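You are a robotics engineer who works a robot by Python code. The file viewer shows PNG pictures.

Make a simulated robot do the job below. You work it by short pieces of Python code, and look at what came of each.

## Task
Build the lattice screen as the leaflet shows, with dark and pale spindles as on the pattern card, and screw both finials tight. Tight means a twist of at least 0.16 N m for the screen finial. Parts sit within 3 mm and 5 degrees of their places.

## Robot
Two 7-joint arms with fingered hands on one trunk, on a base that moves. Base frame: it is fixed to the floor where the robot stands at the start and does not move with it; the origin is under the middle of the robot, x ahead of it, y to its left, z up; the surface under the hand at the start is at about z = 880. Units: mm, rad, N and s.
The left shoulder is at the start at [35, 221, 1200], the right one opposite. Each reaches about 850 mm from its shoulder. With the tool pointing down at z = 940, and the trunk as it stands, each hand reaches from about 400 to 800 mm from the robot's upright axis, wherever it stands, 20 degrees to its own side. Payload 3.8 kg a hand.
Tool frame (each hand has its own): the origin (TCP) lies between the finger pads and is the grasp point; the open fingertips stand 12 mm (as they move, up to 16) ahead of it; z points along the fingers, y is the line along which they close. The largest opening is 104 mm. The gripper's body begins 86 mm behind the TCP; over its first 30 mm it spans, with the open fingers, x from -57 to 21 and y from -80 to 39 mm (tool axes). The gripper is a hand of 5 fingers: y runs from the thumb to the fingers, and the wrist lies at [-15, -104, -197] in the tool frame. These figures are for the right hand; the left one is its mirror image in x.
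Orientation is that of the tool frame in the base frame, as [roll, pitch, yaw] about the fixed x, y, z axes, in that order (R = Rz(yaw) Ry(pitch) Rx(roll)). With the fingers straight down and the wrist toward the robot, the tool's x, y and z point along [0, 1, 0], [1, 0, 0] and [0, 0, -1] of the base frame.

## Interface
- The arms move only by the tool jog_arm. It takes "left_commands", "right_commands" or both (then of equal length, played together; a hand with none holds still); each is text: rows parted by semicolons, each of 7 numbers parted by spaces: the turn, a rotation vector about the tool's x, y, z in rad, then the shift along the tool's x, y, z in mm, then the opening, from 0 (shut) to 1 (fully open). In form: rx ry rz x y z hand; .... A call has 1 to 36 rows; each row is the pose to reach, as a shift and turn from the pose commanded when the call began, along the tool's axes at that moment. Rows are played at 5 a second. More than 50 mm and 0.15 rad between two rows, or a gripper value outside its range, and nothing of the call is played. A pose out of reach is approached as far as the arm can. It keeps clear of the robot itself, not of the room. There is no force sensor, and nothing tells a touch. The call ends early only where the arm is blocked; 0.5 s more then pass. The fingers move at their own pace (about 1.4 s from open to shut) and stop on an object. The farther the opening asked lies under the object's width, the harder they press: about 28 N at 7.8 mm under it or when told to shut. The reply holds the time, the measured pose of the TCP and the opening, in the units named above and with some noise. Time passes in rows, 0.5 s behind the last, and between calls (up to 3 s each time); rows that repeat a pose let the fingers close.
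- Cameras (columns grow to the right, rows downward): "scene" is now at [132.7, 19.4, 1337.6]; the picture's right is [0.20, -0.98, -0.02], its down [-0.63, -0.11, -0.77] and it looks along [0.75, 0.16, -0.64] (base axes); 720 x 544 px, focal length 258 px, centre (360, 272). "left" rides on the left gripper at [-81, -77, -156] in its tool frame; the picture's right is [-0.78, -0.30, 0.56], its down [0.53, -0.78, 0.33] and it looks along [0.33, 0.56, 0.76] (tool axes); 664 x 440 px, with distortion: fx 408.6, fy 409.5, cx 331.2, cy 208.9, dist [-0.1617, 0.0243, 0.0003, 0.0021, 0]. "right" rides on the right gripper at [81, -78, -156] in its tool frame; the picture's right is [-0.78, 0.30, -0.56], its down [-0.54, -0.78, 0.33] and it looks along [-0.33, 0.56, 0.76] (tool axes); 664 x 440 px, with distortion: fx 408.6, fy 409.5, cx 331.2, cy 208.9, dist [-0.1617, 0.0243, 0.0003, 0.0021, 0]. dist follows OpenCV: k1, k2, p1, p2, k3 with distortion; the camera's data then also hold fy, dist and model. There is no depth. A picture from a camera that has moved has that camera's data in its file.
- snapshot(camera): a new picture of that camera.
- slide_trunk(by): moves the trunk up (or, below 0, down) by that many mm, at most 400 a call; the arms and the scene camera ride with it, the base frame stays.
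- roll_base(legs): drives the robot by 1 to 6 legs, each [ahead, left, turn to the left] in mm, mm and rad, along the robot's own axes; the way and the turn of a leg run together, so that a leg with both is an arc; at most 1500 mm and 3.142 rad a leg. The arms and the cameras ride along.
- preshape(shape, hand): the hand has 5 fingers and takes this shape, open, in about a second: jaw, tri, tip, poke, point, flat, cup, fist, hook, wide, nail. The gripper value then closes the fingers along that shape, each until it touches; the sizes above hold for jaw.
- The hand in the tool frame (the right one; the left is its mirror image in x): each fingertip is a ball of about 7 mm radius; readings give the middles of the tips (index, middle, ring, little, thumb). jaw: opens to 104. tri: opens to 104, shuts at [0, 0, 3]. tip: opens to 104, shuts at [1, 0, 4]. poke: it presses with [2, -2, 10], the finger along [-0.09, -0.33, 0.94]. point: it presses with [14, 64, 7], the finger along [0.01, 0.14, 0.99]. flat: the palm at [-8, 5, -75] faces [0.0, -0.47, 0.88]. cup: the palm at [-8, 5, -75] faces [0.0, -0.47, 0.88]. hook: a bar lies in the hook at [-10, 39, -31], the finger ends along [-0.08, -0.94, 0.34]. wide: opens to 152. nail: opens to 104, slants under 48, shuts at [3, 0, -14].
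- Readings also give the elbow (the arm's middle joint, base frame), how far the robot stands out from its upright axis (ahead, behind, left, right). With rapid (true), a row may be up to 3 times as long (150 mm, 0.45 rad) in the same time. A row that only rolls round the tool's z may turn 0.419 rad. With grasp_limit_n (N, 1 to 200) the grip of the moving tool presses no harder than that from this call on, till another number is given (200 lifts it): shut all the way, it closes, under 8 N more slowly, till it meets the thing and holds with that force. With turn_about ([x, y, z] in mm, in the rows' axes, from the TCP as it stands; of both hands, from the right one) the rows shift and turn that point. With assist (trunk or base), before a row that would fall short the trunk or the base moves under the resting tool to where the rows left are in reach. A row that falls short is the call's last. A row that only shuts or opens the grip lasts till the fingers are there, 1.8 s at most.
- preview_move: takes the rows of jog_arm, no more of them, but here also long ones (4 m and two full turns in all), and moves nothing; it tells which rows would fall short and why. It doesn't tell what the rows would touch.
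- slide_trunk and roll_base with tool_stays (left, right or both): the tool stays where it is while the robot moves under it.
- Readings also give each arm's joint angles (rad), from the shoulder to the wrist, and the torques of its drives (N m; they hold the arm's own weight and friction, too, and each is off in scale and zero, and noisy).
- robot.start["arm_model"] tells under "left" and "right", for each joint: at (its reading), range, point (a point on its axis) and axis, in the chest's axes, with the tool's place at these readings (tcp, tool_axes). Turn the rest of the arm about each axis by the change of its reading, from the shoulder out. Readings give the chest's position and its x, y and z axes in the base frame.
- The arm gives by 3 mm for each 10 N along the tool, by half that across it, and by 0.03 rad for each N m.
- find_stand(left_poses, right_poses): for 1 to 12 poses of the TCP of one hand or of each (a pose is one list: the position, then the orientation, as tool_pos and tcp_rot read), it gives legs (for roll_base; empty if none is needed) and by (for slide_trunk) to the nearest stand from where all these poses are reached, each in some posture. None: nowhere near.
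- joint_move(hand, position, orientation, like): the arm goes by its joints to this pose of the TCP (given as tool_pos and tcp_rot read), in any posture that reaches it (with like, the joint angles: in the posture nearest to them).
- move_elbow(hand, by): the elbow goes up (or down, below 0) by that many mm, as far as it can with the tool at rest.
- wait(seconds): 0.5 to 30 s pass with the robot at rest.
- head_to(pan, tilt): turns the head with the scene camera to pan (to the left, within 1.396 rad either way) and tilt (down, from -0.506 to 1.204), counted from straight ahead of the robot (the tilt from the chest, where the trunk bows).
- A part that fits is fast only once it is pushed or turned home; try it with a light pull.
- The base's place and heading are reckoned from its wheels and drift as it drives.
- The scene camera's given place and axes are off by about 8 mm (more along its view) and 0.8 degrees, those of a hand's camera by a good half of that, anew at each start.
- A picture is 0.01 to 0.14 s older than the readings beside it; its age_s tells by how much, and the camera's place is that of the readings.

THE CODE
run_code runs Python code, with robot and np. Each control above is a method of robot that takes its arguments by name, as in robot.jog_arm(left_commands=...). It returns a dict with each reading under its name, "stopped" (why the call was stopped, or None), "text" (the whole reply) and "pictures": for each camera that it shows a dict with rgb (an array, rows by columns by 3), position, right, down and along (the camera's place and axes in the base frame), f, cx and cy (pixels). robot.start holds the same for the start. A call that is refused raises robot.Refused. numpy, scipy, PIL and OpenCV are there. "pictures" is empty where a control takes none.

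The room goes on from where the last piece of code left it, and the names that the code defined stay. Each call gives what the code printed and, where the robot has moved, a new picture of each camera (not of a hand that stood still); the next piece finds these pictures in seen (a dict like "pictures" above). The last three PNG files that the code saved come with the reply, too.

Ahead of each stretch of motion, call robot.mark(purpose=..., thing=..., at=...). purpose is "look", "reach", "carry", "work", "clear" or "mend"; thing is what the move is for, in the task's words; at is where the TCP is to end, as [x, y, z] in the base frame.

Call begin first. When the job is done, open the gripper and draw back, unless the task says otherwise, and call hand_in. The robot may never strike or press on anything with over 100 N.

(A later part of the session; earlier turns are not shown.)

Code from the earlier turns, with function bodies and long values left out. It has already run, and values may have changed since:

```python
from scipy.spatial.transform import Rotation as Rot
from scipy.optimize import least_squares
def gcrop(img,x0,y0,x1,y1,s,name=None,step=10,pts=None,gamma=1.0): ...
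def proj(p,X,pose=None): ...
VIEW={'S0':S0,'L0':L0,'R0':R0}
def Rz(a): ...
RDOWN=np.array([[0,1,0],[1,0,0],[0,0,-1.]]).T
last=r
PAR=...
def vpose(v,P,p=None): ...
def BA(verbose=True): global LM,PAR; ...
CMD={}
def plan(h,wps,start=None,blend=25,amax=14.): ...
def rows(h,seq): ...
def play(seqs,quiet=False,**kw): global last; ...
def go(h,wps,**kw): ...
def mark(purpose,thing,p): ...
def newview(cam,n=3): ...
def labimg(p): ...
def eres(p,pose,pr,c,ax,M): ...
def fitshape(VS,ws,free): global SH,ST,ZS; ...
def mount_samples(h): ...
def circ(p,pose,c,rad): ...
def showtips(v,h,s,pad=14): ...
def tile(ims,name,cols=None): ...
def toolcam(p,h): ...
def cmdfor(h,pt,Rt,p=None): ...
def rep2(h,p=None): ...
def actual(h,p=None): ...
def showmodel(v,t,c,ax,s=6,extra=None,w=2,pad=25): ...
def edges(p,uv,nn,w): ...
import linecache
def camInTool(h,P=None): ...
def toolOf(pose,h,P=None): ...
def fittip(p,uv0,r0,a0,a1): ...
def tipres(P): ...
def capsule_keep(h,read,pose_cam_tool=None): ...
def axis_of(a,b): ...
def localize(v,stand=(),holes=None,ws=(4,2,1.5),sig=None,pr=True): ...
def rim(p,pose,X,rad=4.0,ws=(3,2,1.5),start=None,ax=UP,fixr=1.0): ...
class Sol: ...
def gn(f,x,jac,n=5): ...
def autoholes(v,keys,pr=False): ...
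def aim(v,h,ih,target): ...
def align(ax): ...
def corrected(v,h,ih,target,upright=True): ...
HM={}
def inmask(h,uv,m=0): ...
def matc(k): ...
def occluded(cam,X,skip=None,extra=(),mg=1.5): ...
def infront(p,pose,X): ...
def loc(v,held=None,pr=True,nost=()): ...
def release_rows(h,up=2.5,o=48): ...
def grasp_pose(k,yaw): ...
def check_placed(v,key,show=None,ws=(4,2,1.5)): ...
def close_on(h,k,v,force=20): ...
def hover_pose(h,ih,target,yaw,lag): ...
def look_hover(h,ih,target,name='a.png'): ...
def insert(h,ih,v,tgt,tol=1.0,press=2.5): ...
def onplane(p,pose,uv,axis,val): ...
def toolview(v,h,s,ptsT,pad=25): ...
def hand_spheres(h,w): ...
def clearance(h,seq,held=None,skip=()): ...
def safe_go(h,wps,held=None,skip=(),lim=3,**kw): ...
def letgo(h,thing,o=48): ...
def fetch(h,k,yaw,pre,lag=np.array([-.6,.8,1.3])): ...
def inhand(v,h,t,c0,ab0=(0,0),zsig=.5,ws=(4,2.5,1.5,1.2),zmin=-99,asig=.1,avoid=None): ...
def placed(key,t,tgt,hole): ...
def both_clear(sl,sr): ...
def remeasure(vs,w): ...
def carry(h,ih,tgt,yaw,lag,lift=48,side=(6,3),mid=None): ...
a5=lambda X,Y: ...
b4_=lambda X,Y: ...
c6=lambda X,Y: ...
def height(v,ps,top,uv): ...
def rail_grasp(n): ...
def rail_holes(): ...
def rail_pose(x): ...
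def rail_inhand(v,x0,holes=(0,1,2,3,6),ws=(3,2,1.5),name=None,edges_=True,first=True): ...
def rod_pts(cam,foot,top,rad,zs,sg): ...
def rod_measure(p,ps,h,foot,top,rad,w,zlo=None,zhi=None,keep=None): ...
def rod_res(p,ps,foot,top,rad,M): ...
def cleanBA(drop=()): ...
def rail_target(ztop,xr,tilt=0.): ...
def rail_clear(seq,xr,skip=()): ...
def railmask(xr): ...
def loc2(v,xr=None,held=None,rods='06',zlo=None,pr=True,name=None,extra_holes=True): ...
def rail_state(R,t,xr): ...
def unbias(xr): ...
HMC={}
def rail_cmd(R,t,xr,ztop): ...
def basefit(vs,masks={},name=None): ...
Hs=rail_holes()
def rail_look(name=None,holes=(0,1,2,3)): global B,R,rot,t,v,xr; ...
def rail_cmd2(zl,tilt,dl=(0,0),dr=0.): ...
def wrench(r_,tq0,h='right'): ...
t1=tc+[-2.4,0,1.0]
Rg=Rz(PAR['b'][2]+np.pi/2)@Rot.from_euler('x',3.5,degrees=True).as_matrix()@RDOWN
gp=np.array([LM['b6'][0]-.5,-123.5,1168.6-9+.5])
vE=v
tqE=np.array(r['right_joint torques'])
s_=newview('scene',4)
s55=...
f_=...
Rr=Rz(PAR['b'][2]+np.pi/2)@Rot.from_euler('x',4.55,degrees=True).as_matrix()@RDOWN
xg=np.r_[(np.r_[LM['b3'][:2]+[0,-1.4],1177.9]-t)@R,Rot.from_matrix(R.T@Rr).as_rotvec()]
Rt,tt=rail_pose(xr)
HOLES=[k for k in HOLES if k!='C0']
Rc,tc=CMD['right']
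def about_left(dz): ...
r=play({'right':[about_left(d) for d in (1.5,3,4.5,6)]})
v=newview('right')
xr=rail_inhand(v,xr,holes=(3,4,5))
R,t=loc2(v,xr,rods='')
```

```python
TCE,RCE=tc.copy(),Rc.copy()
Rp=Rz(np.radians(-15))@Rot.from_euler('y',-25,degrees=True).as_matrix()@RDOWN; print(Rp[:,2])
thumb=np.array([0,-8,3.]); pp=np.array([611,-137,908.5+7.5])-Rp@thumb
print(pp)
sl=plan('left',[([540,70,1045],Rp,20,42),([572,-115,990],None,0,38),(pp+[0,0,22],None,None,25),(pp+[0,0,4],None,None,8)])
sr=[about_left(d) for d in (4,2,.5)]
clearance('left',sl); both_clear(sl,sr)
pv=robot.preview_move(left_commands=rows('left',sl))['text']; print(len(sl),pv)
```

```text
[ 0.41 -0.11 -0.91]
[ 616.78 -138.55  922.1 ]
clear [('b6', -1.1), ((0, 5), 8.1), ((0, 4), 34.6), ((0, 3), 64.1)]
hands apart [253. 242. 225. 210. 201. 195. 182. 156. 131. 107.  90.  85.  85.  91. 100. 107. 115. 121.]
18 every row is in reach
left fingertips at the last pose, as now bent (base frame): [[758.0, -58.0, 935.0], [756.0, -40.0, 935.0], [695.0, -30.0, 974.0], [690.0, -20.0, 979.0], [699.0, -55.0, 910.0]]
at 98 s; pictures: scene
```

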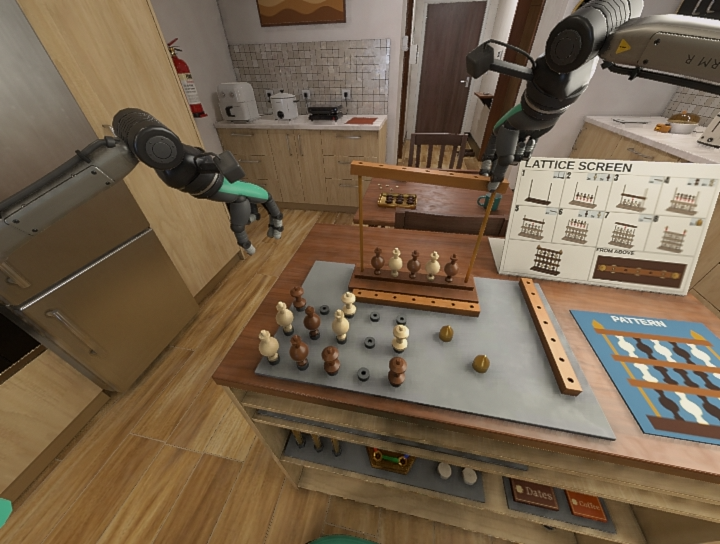

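```python
s37=''.join(linecache.getlines('code37')); exec(s37[s37.index('def hand_spheres'):s37.index('def clearance')].replace('w=max(w,26)','w=max(w,WMIN[0])'),globals()); WMIN=[2]
Rp=Rz(np.radians(-15))@Rot.from_euler('y',-27,degrees=True).as_matrix()@RDOWN
pp=np.array([610.5,-137,908.5+7.5])-Rp@thumb
sl=plan('left',[([540,70,1045],Rp,10,42),([572,-115,990],None,0,38),(pp+[0,0,22],None,None,25),(pp+[0,0,4],None,None,8)])
assert clearance('left',sl)>4; WMIN[0]=26
mark('mend','screen base',pp)
r=play({'left':sl,'right':sr}); print(r['left_joint torques'],r['left_fingertips']); tqL=np.array(r['left_joint torques']); wrench(r,tqE)
HM['left']=HMC['left']
vL=newview('left'); R_,t_=loc2(vL,rods='6',name='a.png'); print('thumb',R_@np.array(r['left_fingertips'][4])+t_,'fingers',R_@np.array(r['left_fingertips'][1])+t_)
```

```text
clear [('b6', 6.9), ((0, 5), 9.6), ((0, 4), 35.3), ((0, 3), 70.2)]
left at [ 614.34 -139.42  925.3 ] err [-1.73 -0.93 -1.  ] rot [-0.09  0.12  0.31] w 0.0 q [ 1.06  0.08 -1.24  1.35 -0.03 -1.02  1.13]
right at [ 648.15 -124.44 1160.7 ] err [ 0.8  -0.93  0.1 ] rot [0.11 0.21 0.14] w 20.2 q [ 2.01  0.52 -1.64  1.24 -1.71  1.25 -2.36]
[16.06, -3.76, 6.72, 3.37, -0.58, 0.4, -0.11] [[-8.9, 1.8, 4.2], [10.3, 3.2, 3.2], [24.9, -5.9, -63.6], [36.0, -6.9, -68.9], [-0.1, -1.9, 1.8]]
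hand exerts F [-0.69  0.94  1.07] M [-0.04 -0.   -0.06] sd [1.35 0.89 0.89 0.18 0.27 0.13]
L26 ['A5', 'A6', 'C1', 'C2'] [] [] worst px 5.31 
   tool [ 615.16 -138.73  922.05] sd [0.16 0.1  0.26] -cmd [-0.91 -0.23 -4.26] rot-cmd [-1.19 -0.07  0.6 ] dv [ 0.22  0.25 -1.17] [0.15 2.63 1.61]
thumb [ 614.29 -138.66  919.58] fingers [ 621.89 -129.85  920.47]
at 102 s; pictures: scene, left, a.png
```

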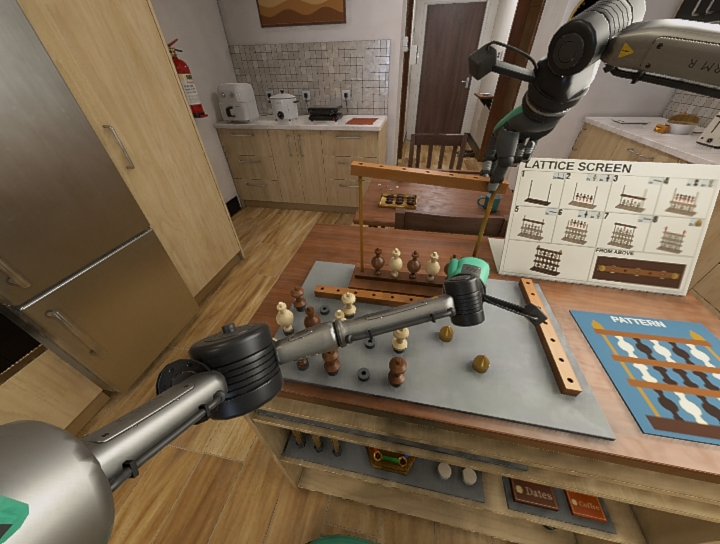

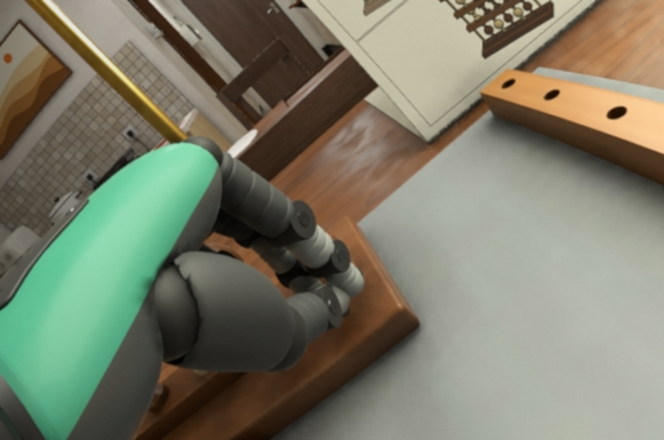

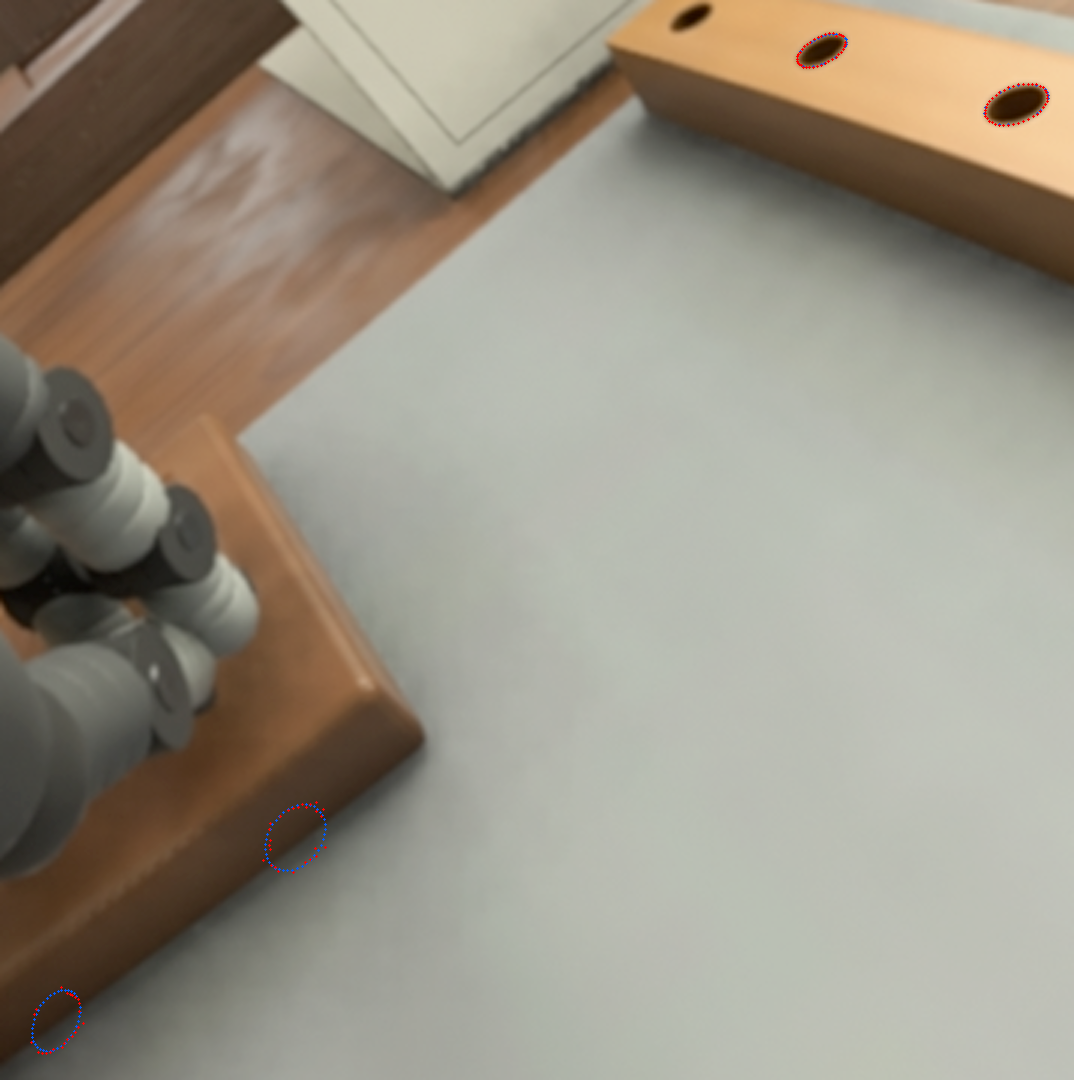

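```python
s_=newview('scene',6); vR=newview('right')
gcrop(VIEW[s_]['rgb'],280,230,560,400,5,'a.png',gamma=.8)
gcrop(VIEW[vR]['rgb'],0,150,420,440,3,'b.png',gamma=.8)
for p_,R__,o in sl: print(p_.round(0),round(o*104), (hand_spheres('left',o*104)[:,:3]@R__.T+p_)[:,2].min().round(0))
print(last['text'])
```

```text
[ 521.  281. 1074.] 45 1070.0
[ 523.  258. 1071.] 42 1066.0
[ 526.  223. 1066.] 36 1059.0
[ 530.  183. 1060.] 29 1053.0
[ 533.  143. 1055.] 22 1046.0
[ 537.  103. 1049.] 16 1039.0
[ 541.   64. 1043.] 10 1031.0
[ 547.   29. 1033.] 8 1021.0
[ 553.   -5. 1023.] 6 1011.0
[ 559.  -40. 1012.] 4 1001.0
[ 565.  -75. 1002.] 2 990.0
[ 572. -106.  991.] 0 979.0
[ 583. -120.  978.] 0 967.0
[ 599. -129.  962.] 0 951.0
[ 612. -136.  948.] 0 936.0
[ 616. -138.  940.] 0 929.0
[ 616. -138.  933.] 0 921.0
[ 616. -138.  926.] 0 915.0
clock: 102.2
left_tool_pos: [725.5, -53.1, 925.3]
left_tcp_rot: [2.672, 0.002, 1.681]
left_grip_width: 0.0
left_shape: tri
left_fingertips: [[-8.9, 1.8, 4.2], [10.3, 3.2, 3.2], [24.9, -5.9, -63.6], [36.0, -6.9, -68.9], [-0.1, -1.9, 1.8]]
left_joint angles: [1.065, 0.077, -1.244, 1.347, -0.028, -1.023, 1.134]
left_joint torques: [16.06, -3.76, 6.72, 3.37, -0.58, 0.4, -0.11]
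left_elbow: [294.6, 159.4, 1043.7]
right_tool_pos: [751.7, -27.0, 1160.7]
right_tcp_rot: [-3.138, -0.061, 1.937]
right_grip_width: 20.2
right_shape: tri
right_fingertips: [[8.1, 17.7, 3.0], [-8.3, 18.1, 3.2], [-25.0, -3.8, -64.5], [-37.1, -5.7, -70.1], [0.6, -15.0, 2.8]]
right_joint angles: [2.011, 0.518, -1.642, 1.244, -1.71, 1.25, -2.36]
right_joint torques: [23.47, -1.41, 10.2, -1.89, -0.49, -0.63, 0.09]
right_elbow: [493.4, -362.9, 1286.6]
left joints allow a turn about the tool's z of: [0.873, -1.222]
right joints allow a turn about the tool's z of: [1.222, -0.349]
trunk travel left (down, up): [-273.0, 184.0]
robot x, y, heading: [102.0, -143.1, 0.358]
stands out: [707.0, 361.0, 329.0, 410.0]
chest position: [99.8, -146.9, 1201.5]
chest axes: [[0.9319, 0.3512, -0.0909], [-0.3526, 0.9358, 0.0002], [0.0852, 0.0319, 0.9959]]
head pan, tilt: [0.201, 0.611]
at 102 s; pictures: a.png, b.png
```

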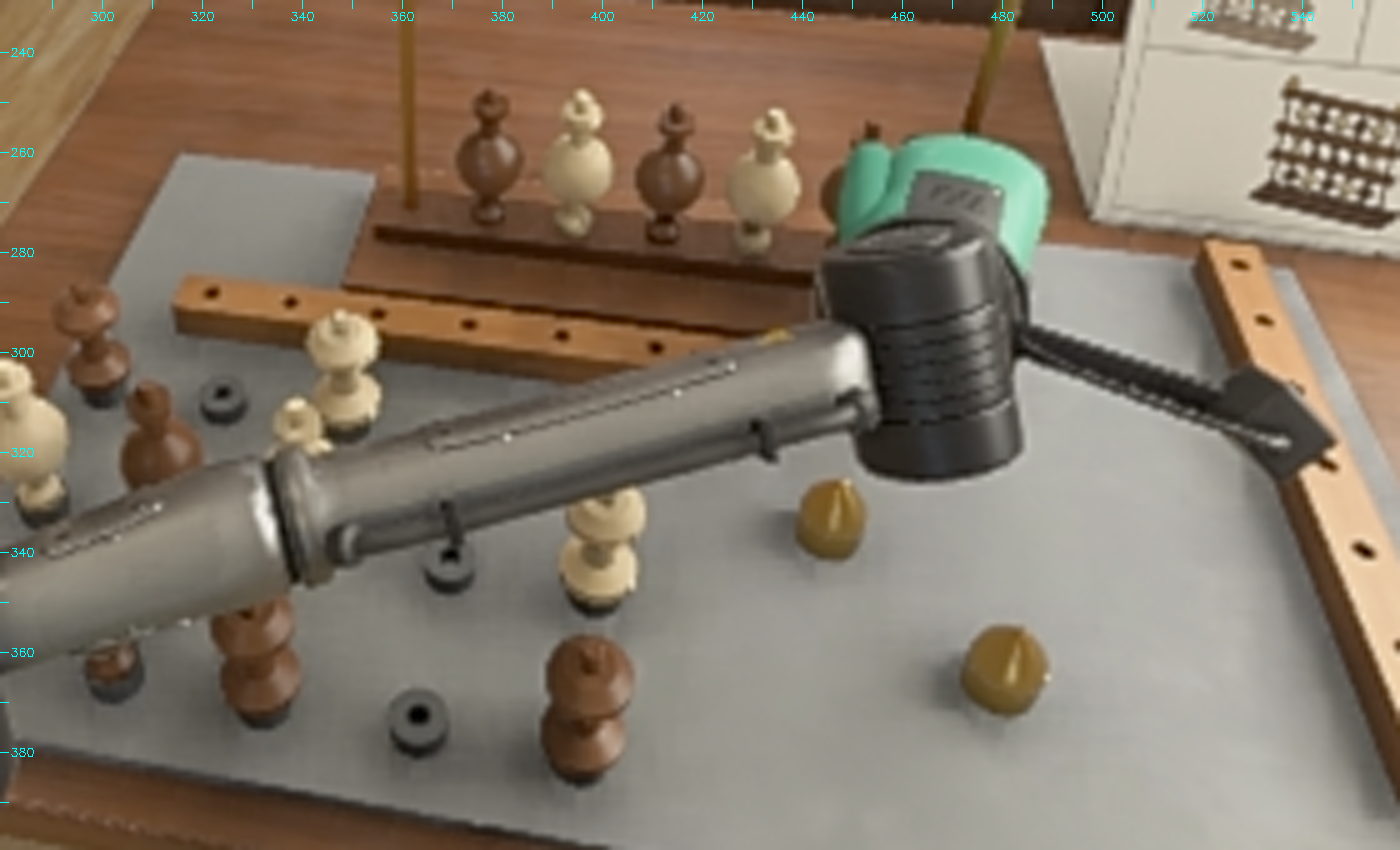

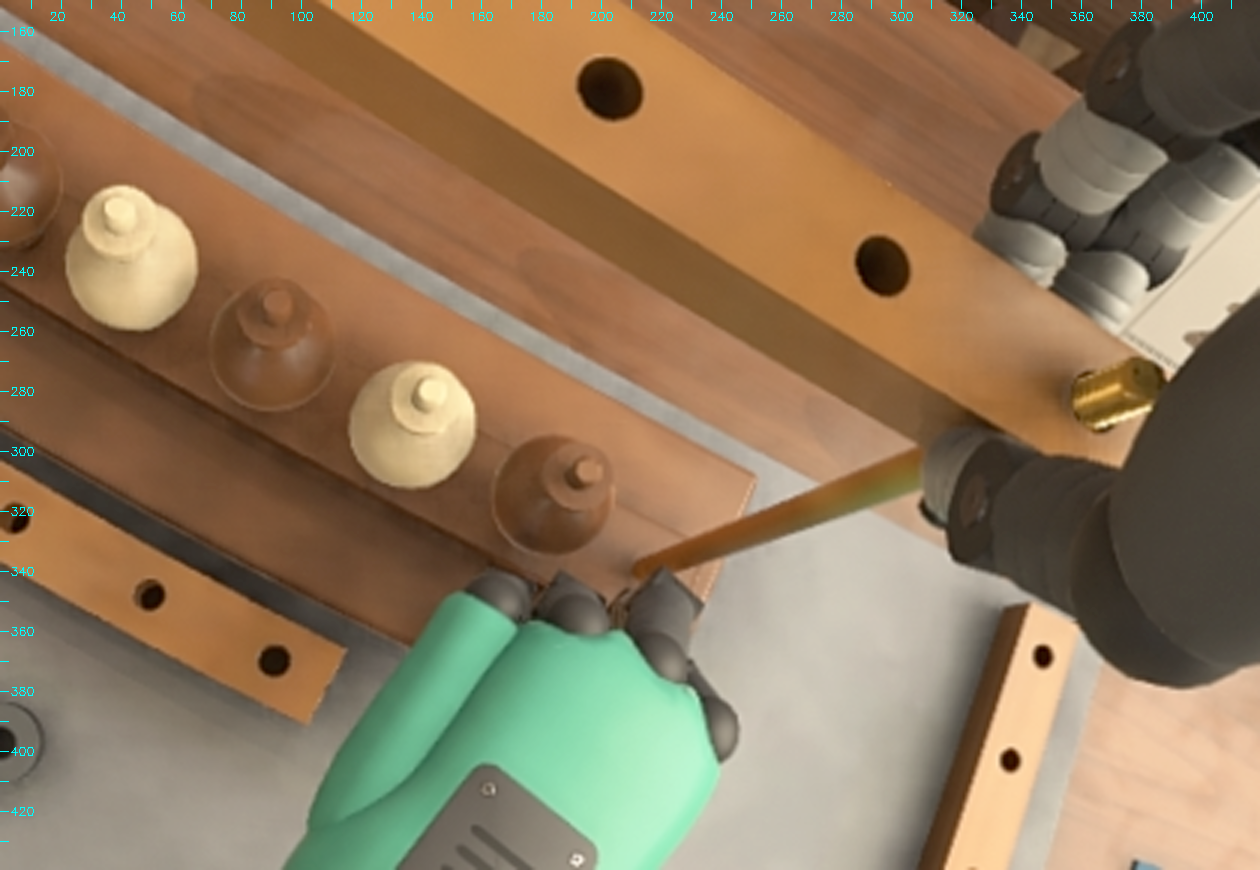

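```python
HOLES=[k for k in HOLES if k[0]!='A']+['C0']
PAR.pop('v'+vL); R_,t_=loc2(vL,rods='6'); print('thumb',R_@np.array(last['left_fingertips'][4])+t_)
Rl,tl=CMD['left']
r=play({'left':[(tl+[0,0,-d],Rl,0) for d in (3,6,8.5,10.5,12.5)]}); wrench(r,tqL,'left'); print(r['left_fingertips'])
```

```text
L26 ['C1', 'C2', 'C0'] [] [('6', 46, 0.23)] worst px 0.04 
   tool [ 615.42 -138.91  925.38] sd [0.18 0.13 0.28] -cmd [-0.65 -0.41 -0.93] rot-cmd [0.03 0.04 0.44] dv [-0.02 -0.05  0.01] [-0.15 -0.54  0.55]
thumb [ 614.55 -138.78  922.91]
left at [ 613.59 -138.6   918.  ] err [-2.48 -0.1   4.2 ] rot [-0.2  -0.09  0.31] w 0.0 q [ 1.05  0.07 -1.25  1.33 -0.04 -1.    1.15]
hand exerts F [ 0.04 -0.43 -7.45] M [-0.19 -0.38 -0.01] sd [1.71 1.49 0.91 0.15 0.22 0.22]
[[-10.3, 2.9, 4.3], [10.3, 3.2, 3.2], [25.1, -3.5, -65.8], [37.1, -6.0, -70.0], [0.2, -1.0, 0.1]]
at 104 s; pictures: scene, left
```

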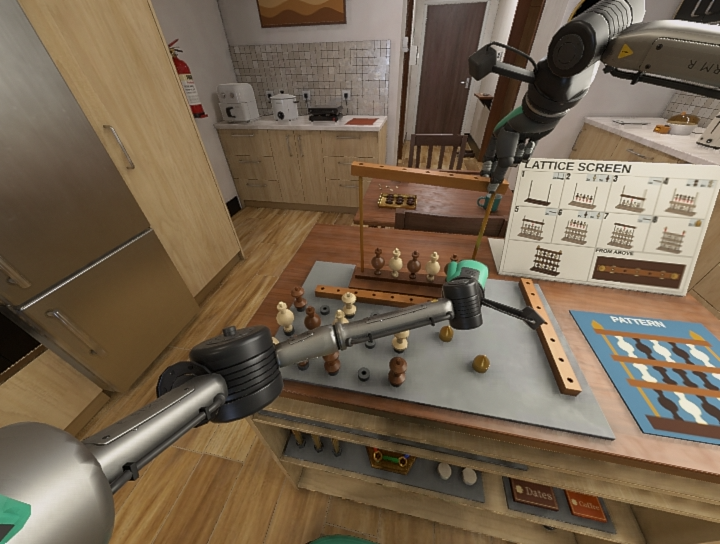

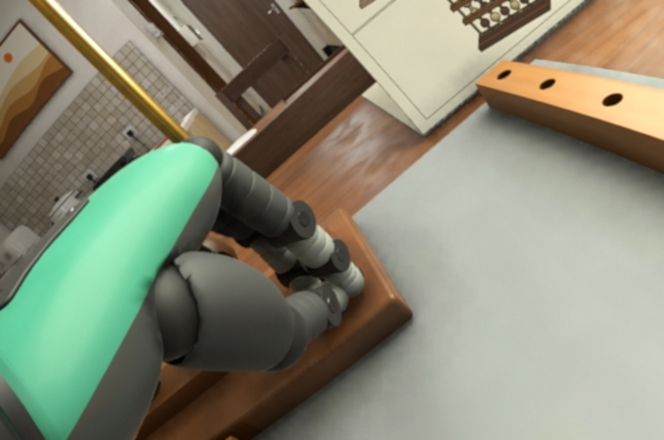

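```python
Rl,tl=CMD['left']; tc,Rc=TCE,RCE
mark('mend','first rail',about_left(11)[0])
r=play({'left':[(tl+[0,0,-d],Rl,0) for d in (1.5,3,4,5,5.5)],'right':[about_left(d) for d in (2,4.5,7,9,11)]}); wrench(r,tqL,'left'); wrench(r,tqE)
v=newview('right'); xr=rail_inhand(v,xr,holes=(3,4,5)); R,t=loc2(v,xr,rods='6'); B,rot=rail_state(R,t,unbias(xr))
gcrop(VIEW[v]['rgb'],270,230,420,330,7,'b.png',gamma=.7,step=0)
```

```text
left at [ 614.76 -136.37  917.5 ] err [-1.31  2.12  9.2 ] rot [-0.25 -0.25  0.14] w 0.0 q [ 1.05  0.07 -1.25  1.34 -0.05 -1.    1.15]
right at [ 647.97 -124.91 1164.8 ] err [ 0.62 -1.28 -6.25] rot [0.09 0.21 0.24] w 19.8 q [ 2.03  0.5  -1.65  1.23 -1.72  1.28 -2.38]
hand exerts F [  3.28  -3.34 -13.89] M [-0.13 -0.31 -0.01] sd [1.72 1.5  0.91 0.15 0.22 0.22]
hand exerts F [-4.62 -0.16 19.67] M [-0.   -0.22 -0.09] sd [1.34 0.89 0.9  0.18 0.27 0.13]
R25 rail in hand [116.79   0.67 -10.41] [ 0.12  3.29 -0.22] sd [0.05 0.11 0.2 ] [0.15 0.19 0.11] hole err [ 0.17  0.07 -0.05 -0.14 -0.01 -0.14]
R25 ['C1', 'C0'] [] [('6', 122, 0.26)] worst px 0.22 
   tool [ 647.55 -125.45 1163.58] sd [0.35 0.36 0.59] -cmd [ 0.2  -1.83 -7.47] rot-cmd [-0.06 -0.04  0.49] dv [ 0.16 -0.07 -0.21] [0.58 2.47 1.47]
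lower mouths - rod tops: left [ -2.18  -1.05 -16.24] right [  1.03  -0.36 -34.85] rail rot [ 4.17 -0.26  0.71]
at 105 s; pictures: scene, right, b.png
```

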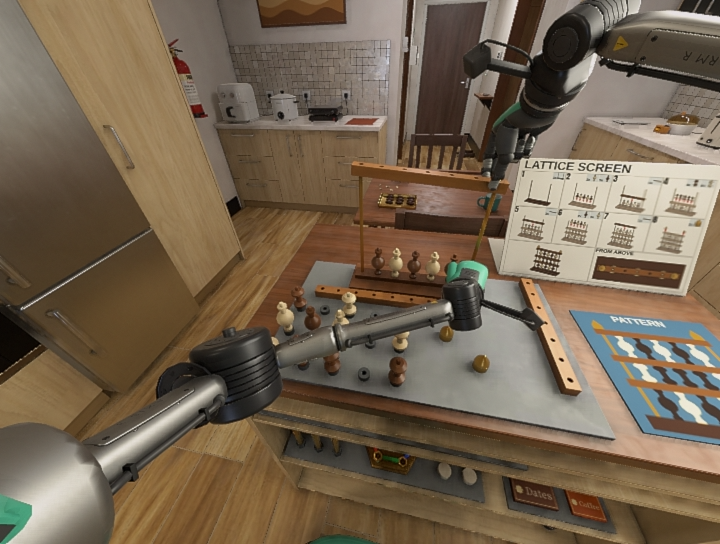

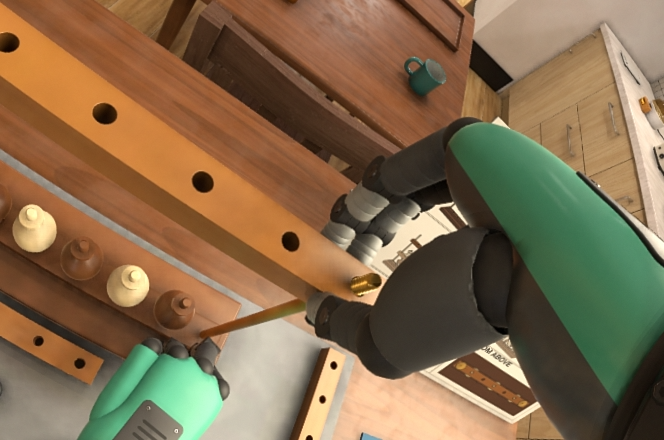

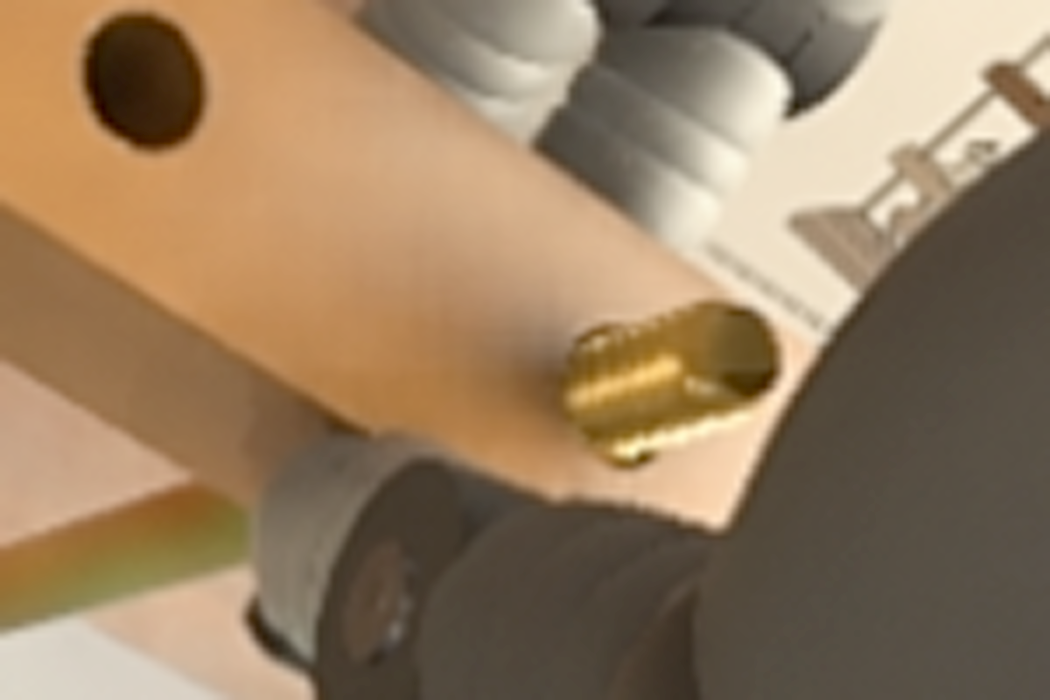

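```python
Rl,tl=CMD['left']
r=play({'left':[(tl+[0,0,-d],Rl,0) for d in (2,4,5,5.5)],'right':[(about_left(d)[0]+[1,0,0],about_left(12)[1],0) for d in (12.5,14,15.5,17)]},grasp_limit_n=45); wrench(r,tqL,'left'); wrench(r,tqE); print(r['right_fingertips'])
v=newview('right'); xr=rail_inhand(v,xr,holes=(3,4,5)); R,t=loc2(v,xr,rods='6'); B,rot=rail_state(R,t,unbias(xr))
gcrop(VIEW[v]['rgb'],270,230,420,330,7,'b.png',gamma=.7,step=0)
```

```text
left at [ 614.81 -140.14  915.7 ] err [-1.25 -1.65 12.9 ] rot [-0.85 -0.51  0.15] w 0.0 q [ 1.04  0.07 -1.25  1.32 -0.07 -0.98  1.16]
right at [ 649.22 -123.89 1184.7 ] err [ 0.87 -0.4   7.68] rot [ 0.38 -0.83  0.22] w 11.9 q [ 2.05  0.48 -1.64  1.19 -1.72  1.29 -2.4 ]
hand exerts F [ -1.61   1.78 -19.05] M [ 0.03 -0.24 -0.03] sd [1.75 1.52 0.92 0.15 0.22 0.22]
hand exerts F [-3.96  0.5  -4.84] M [ 0.01 -0.08 -0.08] sd [1.33 0.88 0.91 0.18 0.27 0.13]
[[7.6, 8.8, 2.5], [-9.7, 6.1, -0.4], [-25.0, -3.8, -64.5], [-37.1, -5.7, -70.1], [0.6, 3.6, -4.0]]
R26 rail in hand [115.84   1.94   6.16] [-0.98  3.12 -0.21] sd [0.05 0.15 0.29] [0.3  0.27 0.14] hole err [ 0.06 -0.06 -0.01  0.02 -0.01 -0.04]
R26 ['C1', 'C0'] [] [('6', 120, 0.26)] worst px 0.13 
   tool [ 648.16 -123.53 1181.11] sd [0.36 0.39 0.67] -cmd [-0.19 -0.05  4.09] rot-cmd [ 0.15 -0.5  -0.04] dv [0.05 0.04 0.15] [ 1.06 -0.51 -1.93]
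lower mouths - rod tops: left [  2.42   0.13 -15.74] right [  3.51   0.75 -33.48] rail rot [ 3.97 -1.84  0.18]
at 108 s; pictures: scene, right, b.png
```

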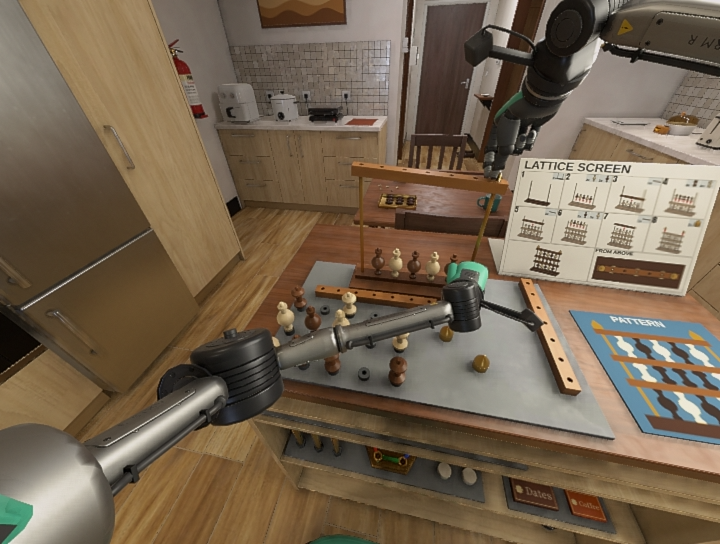

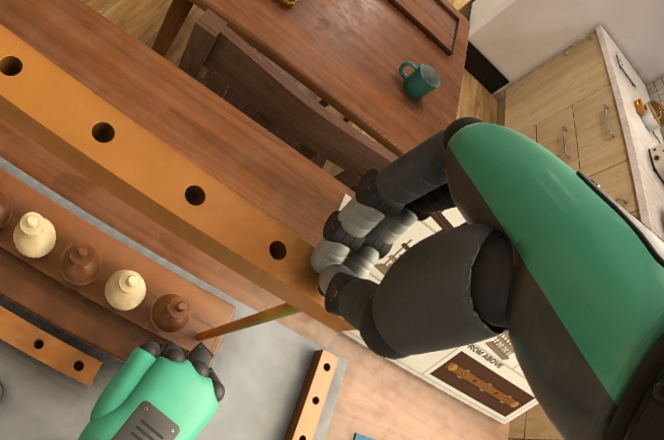

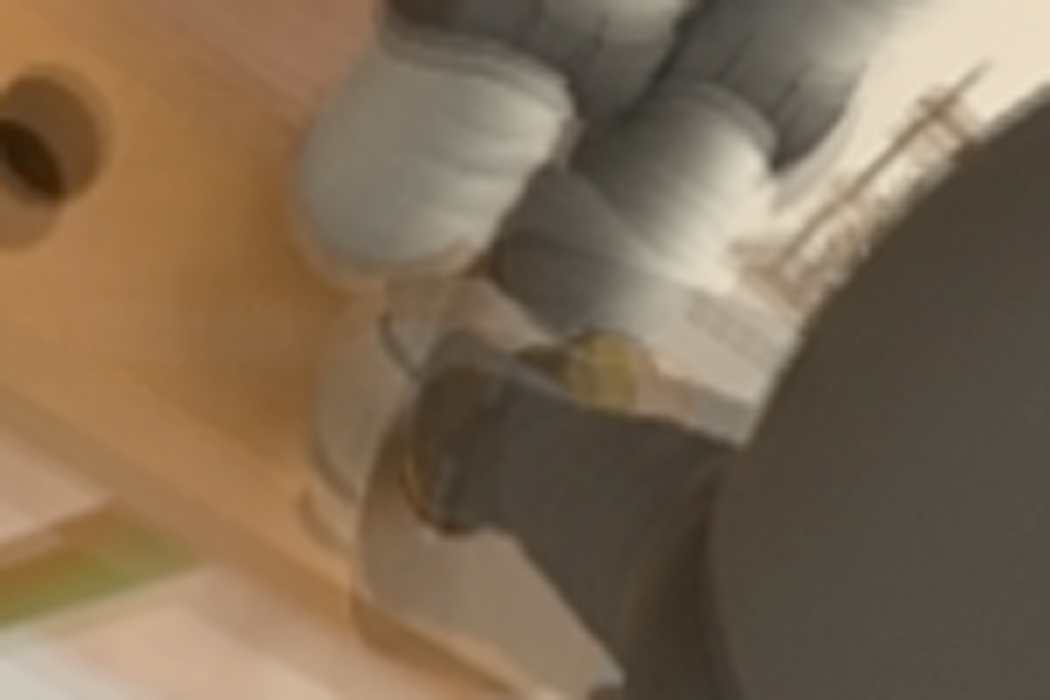

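```python
Rc,tc=CMD['right']
Rg=Rz(PAR['b'][2]+np.pi/2)@Rot.from_euler('x',3.0,degrees=True).as_matrix()@RDOWN
gp=np.array([647.3,-119.0,1168.8-26.0])
mark('mend','first rail',gp)
r=play({'right':[(tc,Rc,24/104),(tc,Rc,44/104)]},quiet=True,grasp_limit_n=200)
r=go('right',[(gp+[0,0,20],Rg,44,10),(gp,None,None,8)]); tqE=np.array(r['right_joint torques']); print(tqE,r['right_fingertips'])
v=newview('right'); R,t=toolOf(vpose(v,PAR),'right')
Rr=Rz(PAR['b'][2]+np.pi/2)@Rot.from_euler('x',4.5,degrees=True).as_matrix()@RDOWN
xg=np.r_[(np.r_[LM['b3'][:2]+[0,-1.4],1177.9]-t)@R,Rot.from_matrix(R.T@Rr).as_rotvec()]
xr=rail_inhand(v,xg,holes=(3,4,5),name='a.png'); Rt,tt=rail_pose(xr); print('hole 6 in tool',Rt@Hs[6]+tt)
# thickness of tip and shaft
p=VIEW['R22']; ps=vpose('R22',PAR)
for zlo,zhi in((1170.5,1179),(1090,1135)):
    x=np.array([0,0,3.9])
    for w in (2.5,1.5):
        z=np.linspace(zlo,zhi,12); zs=np.r_[z,z]; sg=np.r_[np.ones(12),-np.ones(12)]; F=lambda x:(LM['b6']+[x[0],0,0],LM['t6']+[x[0],0,0],x[2])
        X,N=rod_pts(ps[1],*F(x),zs,sg); uv=proj(p,X,ps); tg=proj(p,X+[0,0,.1],ps)-uv; nn=np.c_[tg[:,1],-tg[:,0]]; nn/=np.linalg.norm(nn,axis=1,keepdims=True); off,g_=edges(p,uv,nn,w)
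        M=dict(z=zs,sg=sg,m=uv+nn*off[:,None],n=nn); x=least_squares(lambda x:rod_res(p,ps,*F(x),M)*(g_>1.5),x,loss='cauchy',f_scale=.3).x
    print(zlo,'diameter',2*x[2],x[0])
```

```text
right at [ 647.87 -120.16 1143.8 ] err [ 0.57 -1.16  1.  ] rot [0.09 0.21 0.13] w 42.6 q [ 1.98  0.52 -1.66  1.26 -1.74  1.23 -2.34]
[22.52 -0.02  9.67 -1.73 -0.65 -0.67  0.04] [[8.9, 28.6, 3.9], [-7.9, 29.6, 3.1], [-24.9, -7.4, -55.7], [-35.9, -8.3, -62.2], [-0.7, -29.5, 3.4]]
R27 rail in hand [114.06   1.22 -28.82] [-1.76  1.39 -0.3 ] sd [0.04 0.11 0.17] [0.15 0.17 0.1 ] hole err [ 0.2   0.07 -0.06 -0.15  0.02 -0.2 ]
hole 6 in tool [-13.82   1.93 -25.72]
1170.5 diameter 7.194878358412487 0.13092209253135723
1090 diameter 7.788133378188298 -0.0964634295307684
at 112 s; pictures: scene, right, a.png
```

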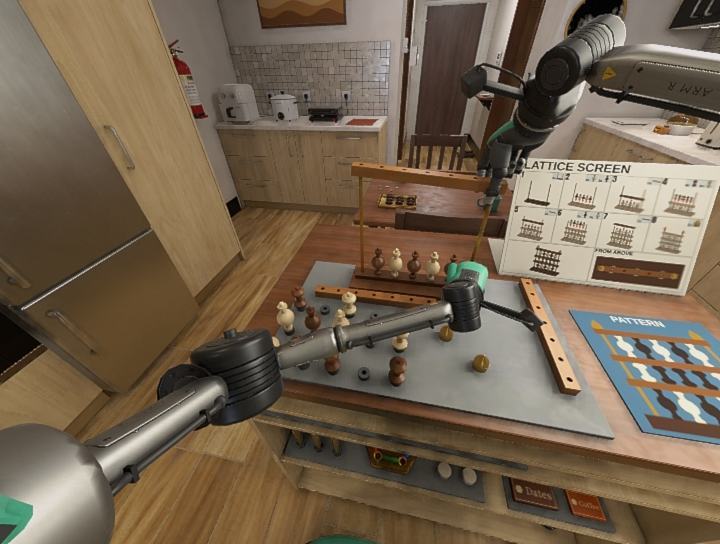

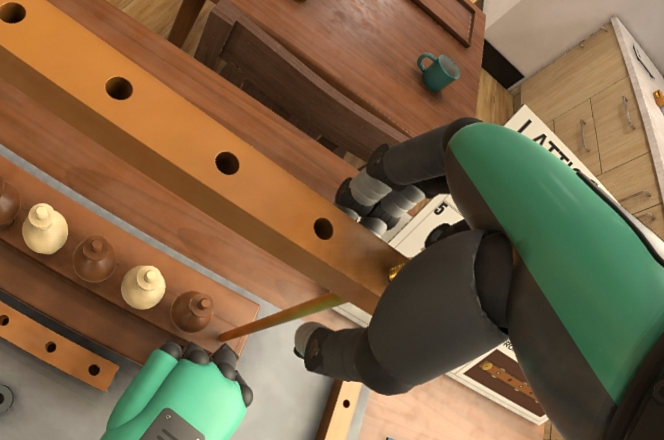

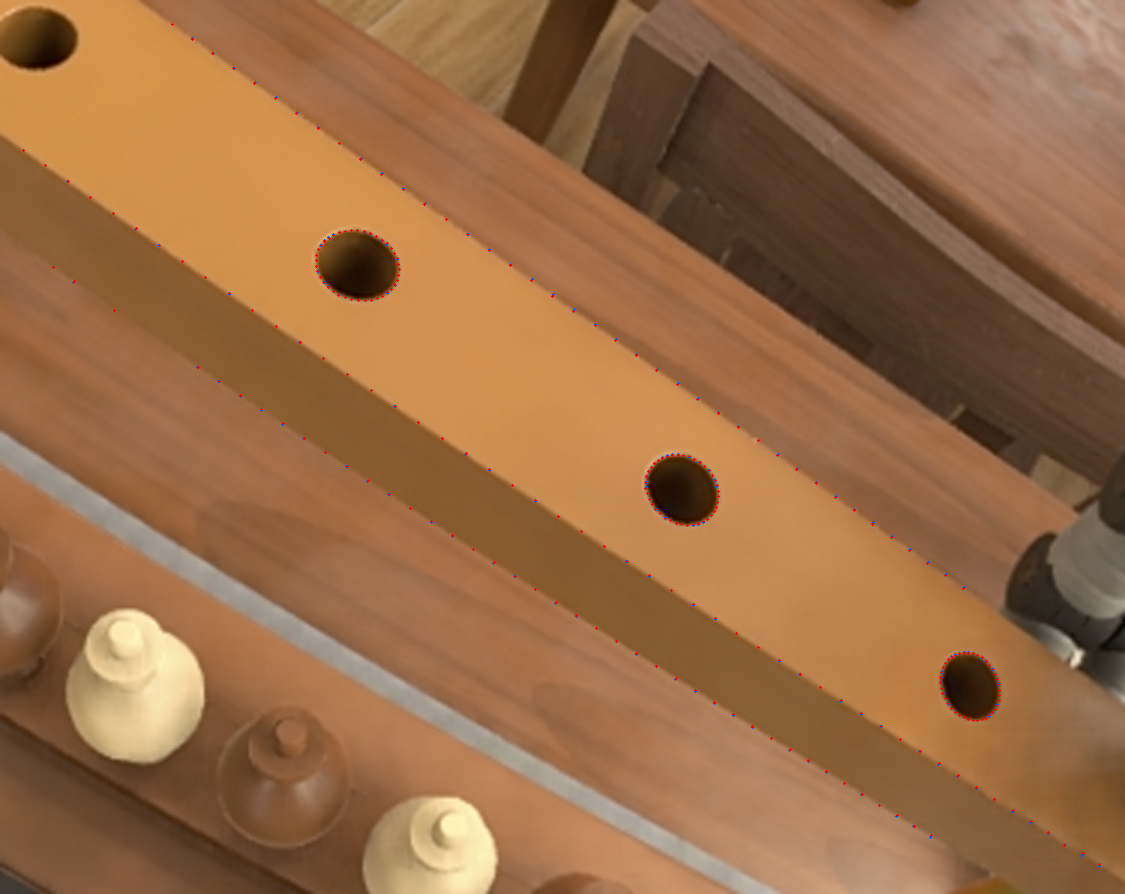

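```python
Rc,tc=CMD['right']; Rl,tl=CMD['left']
r=play({'right':[(tc,Rc,30/104),(tc,Rc,0)]}); print(r['right_fingertips'])
TC2=tc.copy()
mark('mend','first rail',tc+[0,0,15])
r=play({'left':[(tl+[0,0,-d],Rl,0) for d in (1,2,3,3.5,4)],'right':[(tc+[0,0,d],Rc,0) for d in (3,6,9,12,15)]}); wrench(r,tqL,'left'); wrench(r,tqE); print(r['right_fingertips'])
v=newview('right',1); v=newview('right'); xr[2]+=4; xr=rail_inhand(v,xr,holes=(3,4,5),name='a.png'); R,t=loc2(v,xr,rods='6'); B,rot=rail_state(R,t,unbias(xr))
s_=newview('scene',4); gcrop(VIEW[s_]['rgb'],340,130,540,210,7,'b.png',step=0,gamma=.8)
```

```text
right at [ 645.5  -116.57 1138.1 ] err [-1.8   2.43 -4.7 ] rot [-0.02  0.26  0.25] w 11.1 q [ 1.98  0.52 -1.66  1.27 -1.74  1.23 -2.33]
[[7.7, 12.1, 2.6], [-8.6, 7.3, 1.7], [-25.0, -7.4, -60.4], [-36.0, -7.8, -66.0], [-0.8, -7.5, 0.9]]
left at [ 615.32 -140.22  915.6 ] err [-0.75 -1.73 16.8 ] rot [-1.21 -0.76 -0.08] w 0.0 q [ 1.04  0.07 -1.24  1.33 -0.07 -0.98  1.16]
right at [ 646.19 -118.12 1140.2 ] err [ -1.11   0.88 -17.6 ] rot [-0.25  1.46  0.14] w 8.6 q [ 1.98  0.51 -1.65  1.25 -1.72  1.25 -2.34]
hand exerts F [  1.31   0.62 -26.06] M [ 0.07 -0.29 -0.07] sd [1.75 1.52 0.92 0.15 0.22 0.22]
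hand exerts F [-3.65 -5.57 35.07] M [-0.08 -0.1  -0.02] sd [1.35 0.9  0.88 0.18 0.27 0.12]
[[7.7, 12.1, 2.6], [-8.6, 7.3, 1.7], [-25.0, -5.4, -65.0], [-35.9, -6.2, -70.4], [-1.5, -7.5, 1.9]]
R29 rail in hand [112.05   2.54 -32.82] [-3.6   1.61 -0.35] sd [0.04 0.11 0.16] [0.14 0.16 0.1 ] hole err [ 0.18  0.08 -0.07 -0.15  0.02 -0.17]
R29 ['C1'] [] [('6', 5, 0.64)] worst px 0.02 
   tool [ 646.06 -118.1  1139.59] sd [0.33 0.44 0.58] -cmd [ -1.24   0.9  -18.21] rot-cmd [-0.42  1.33  0.12] dv [-0.    0.06 -0.03] [ 0.98  0.02 -0.17]
lower mouths - rod tops: left [  1.33   0.15 -14.64] right [  3.23   0.83 -33.28] rail rot [ 4.18 -2.63  0.33]
at 116 s; pictures: scene, right, a.png, b.png
```

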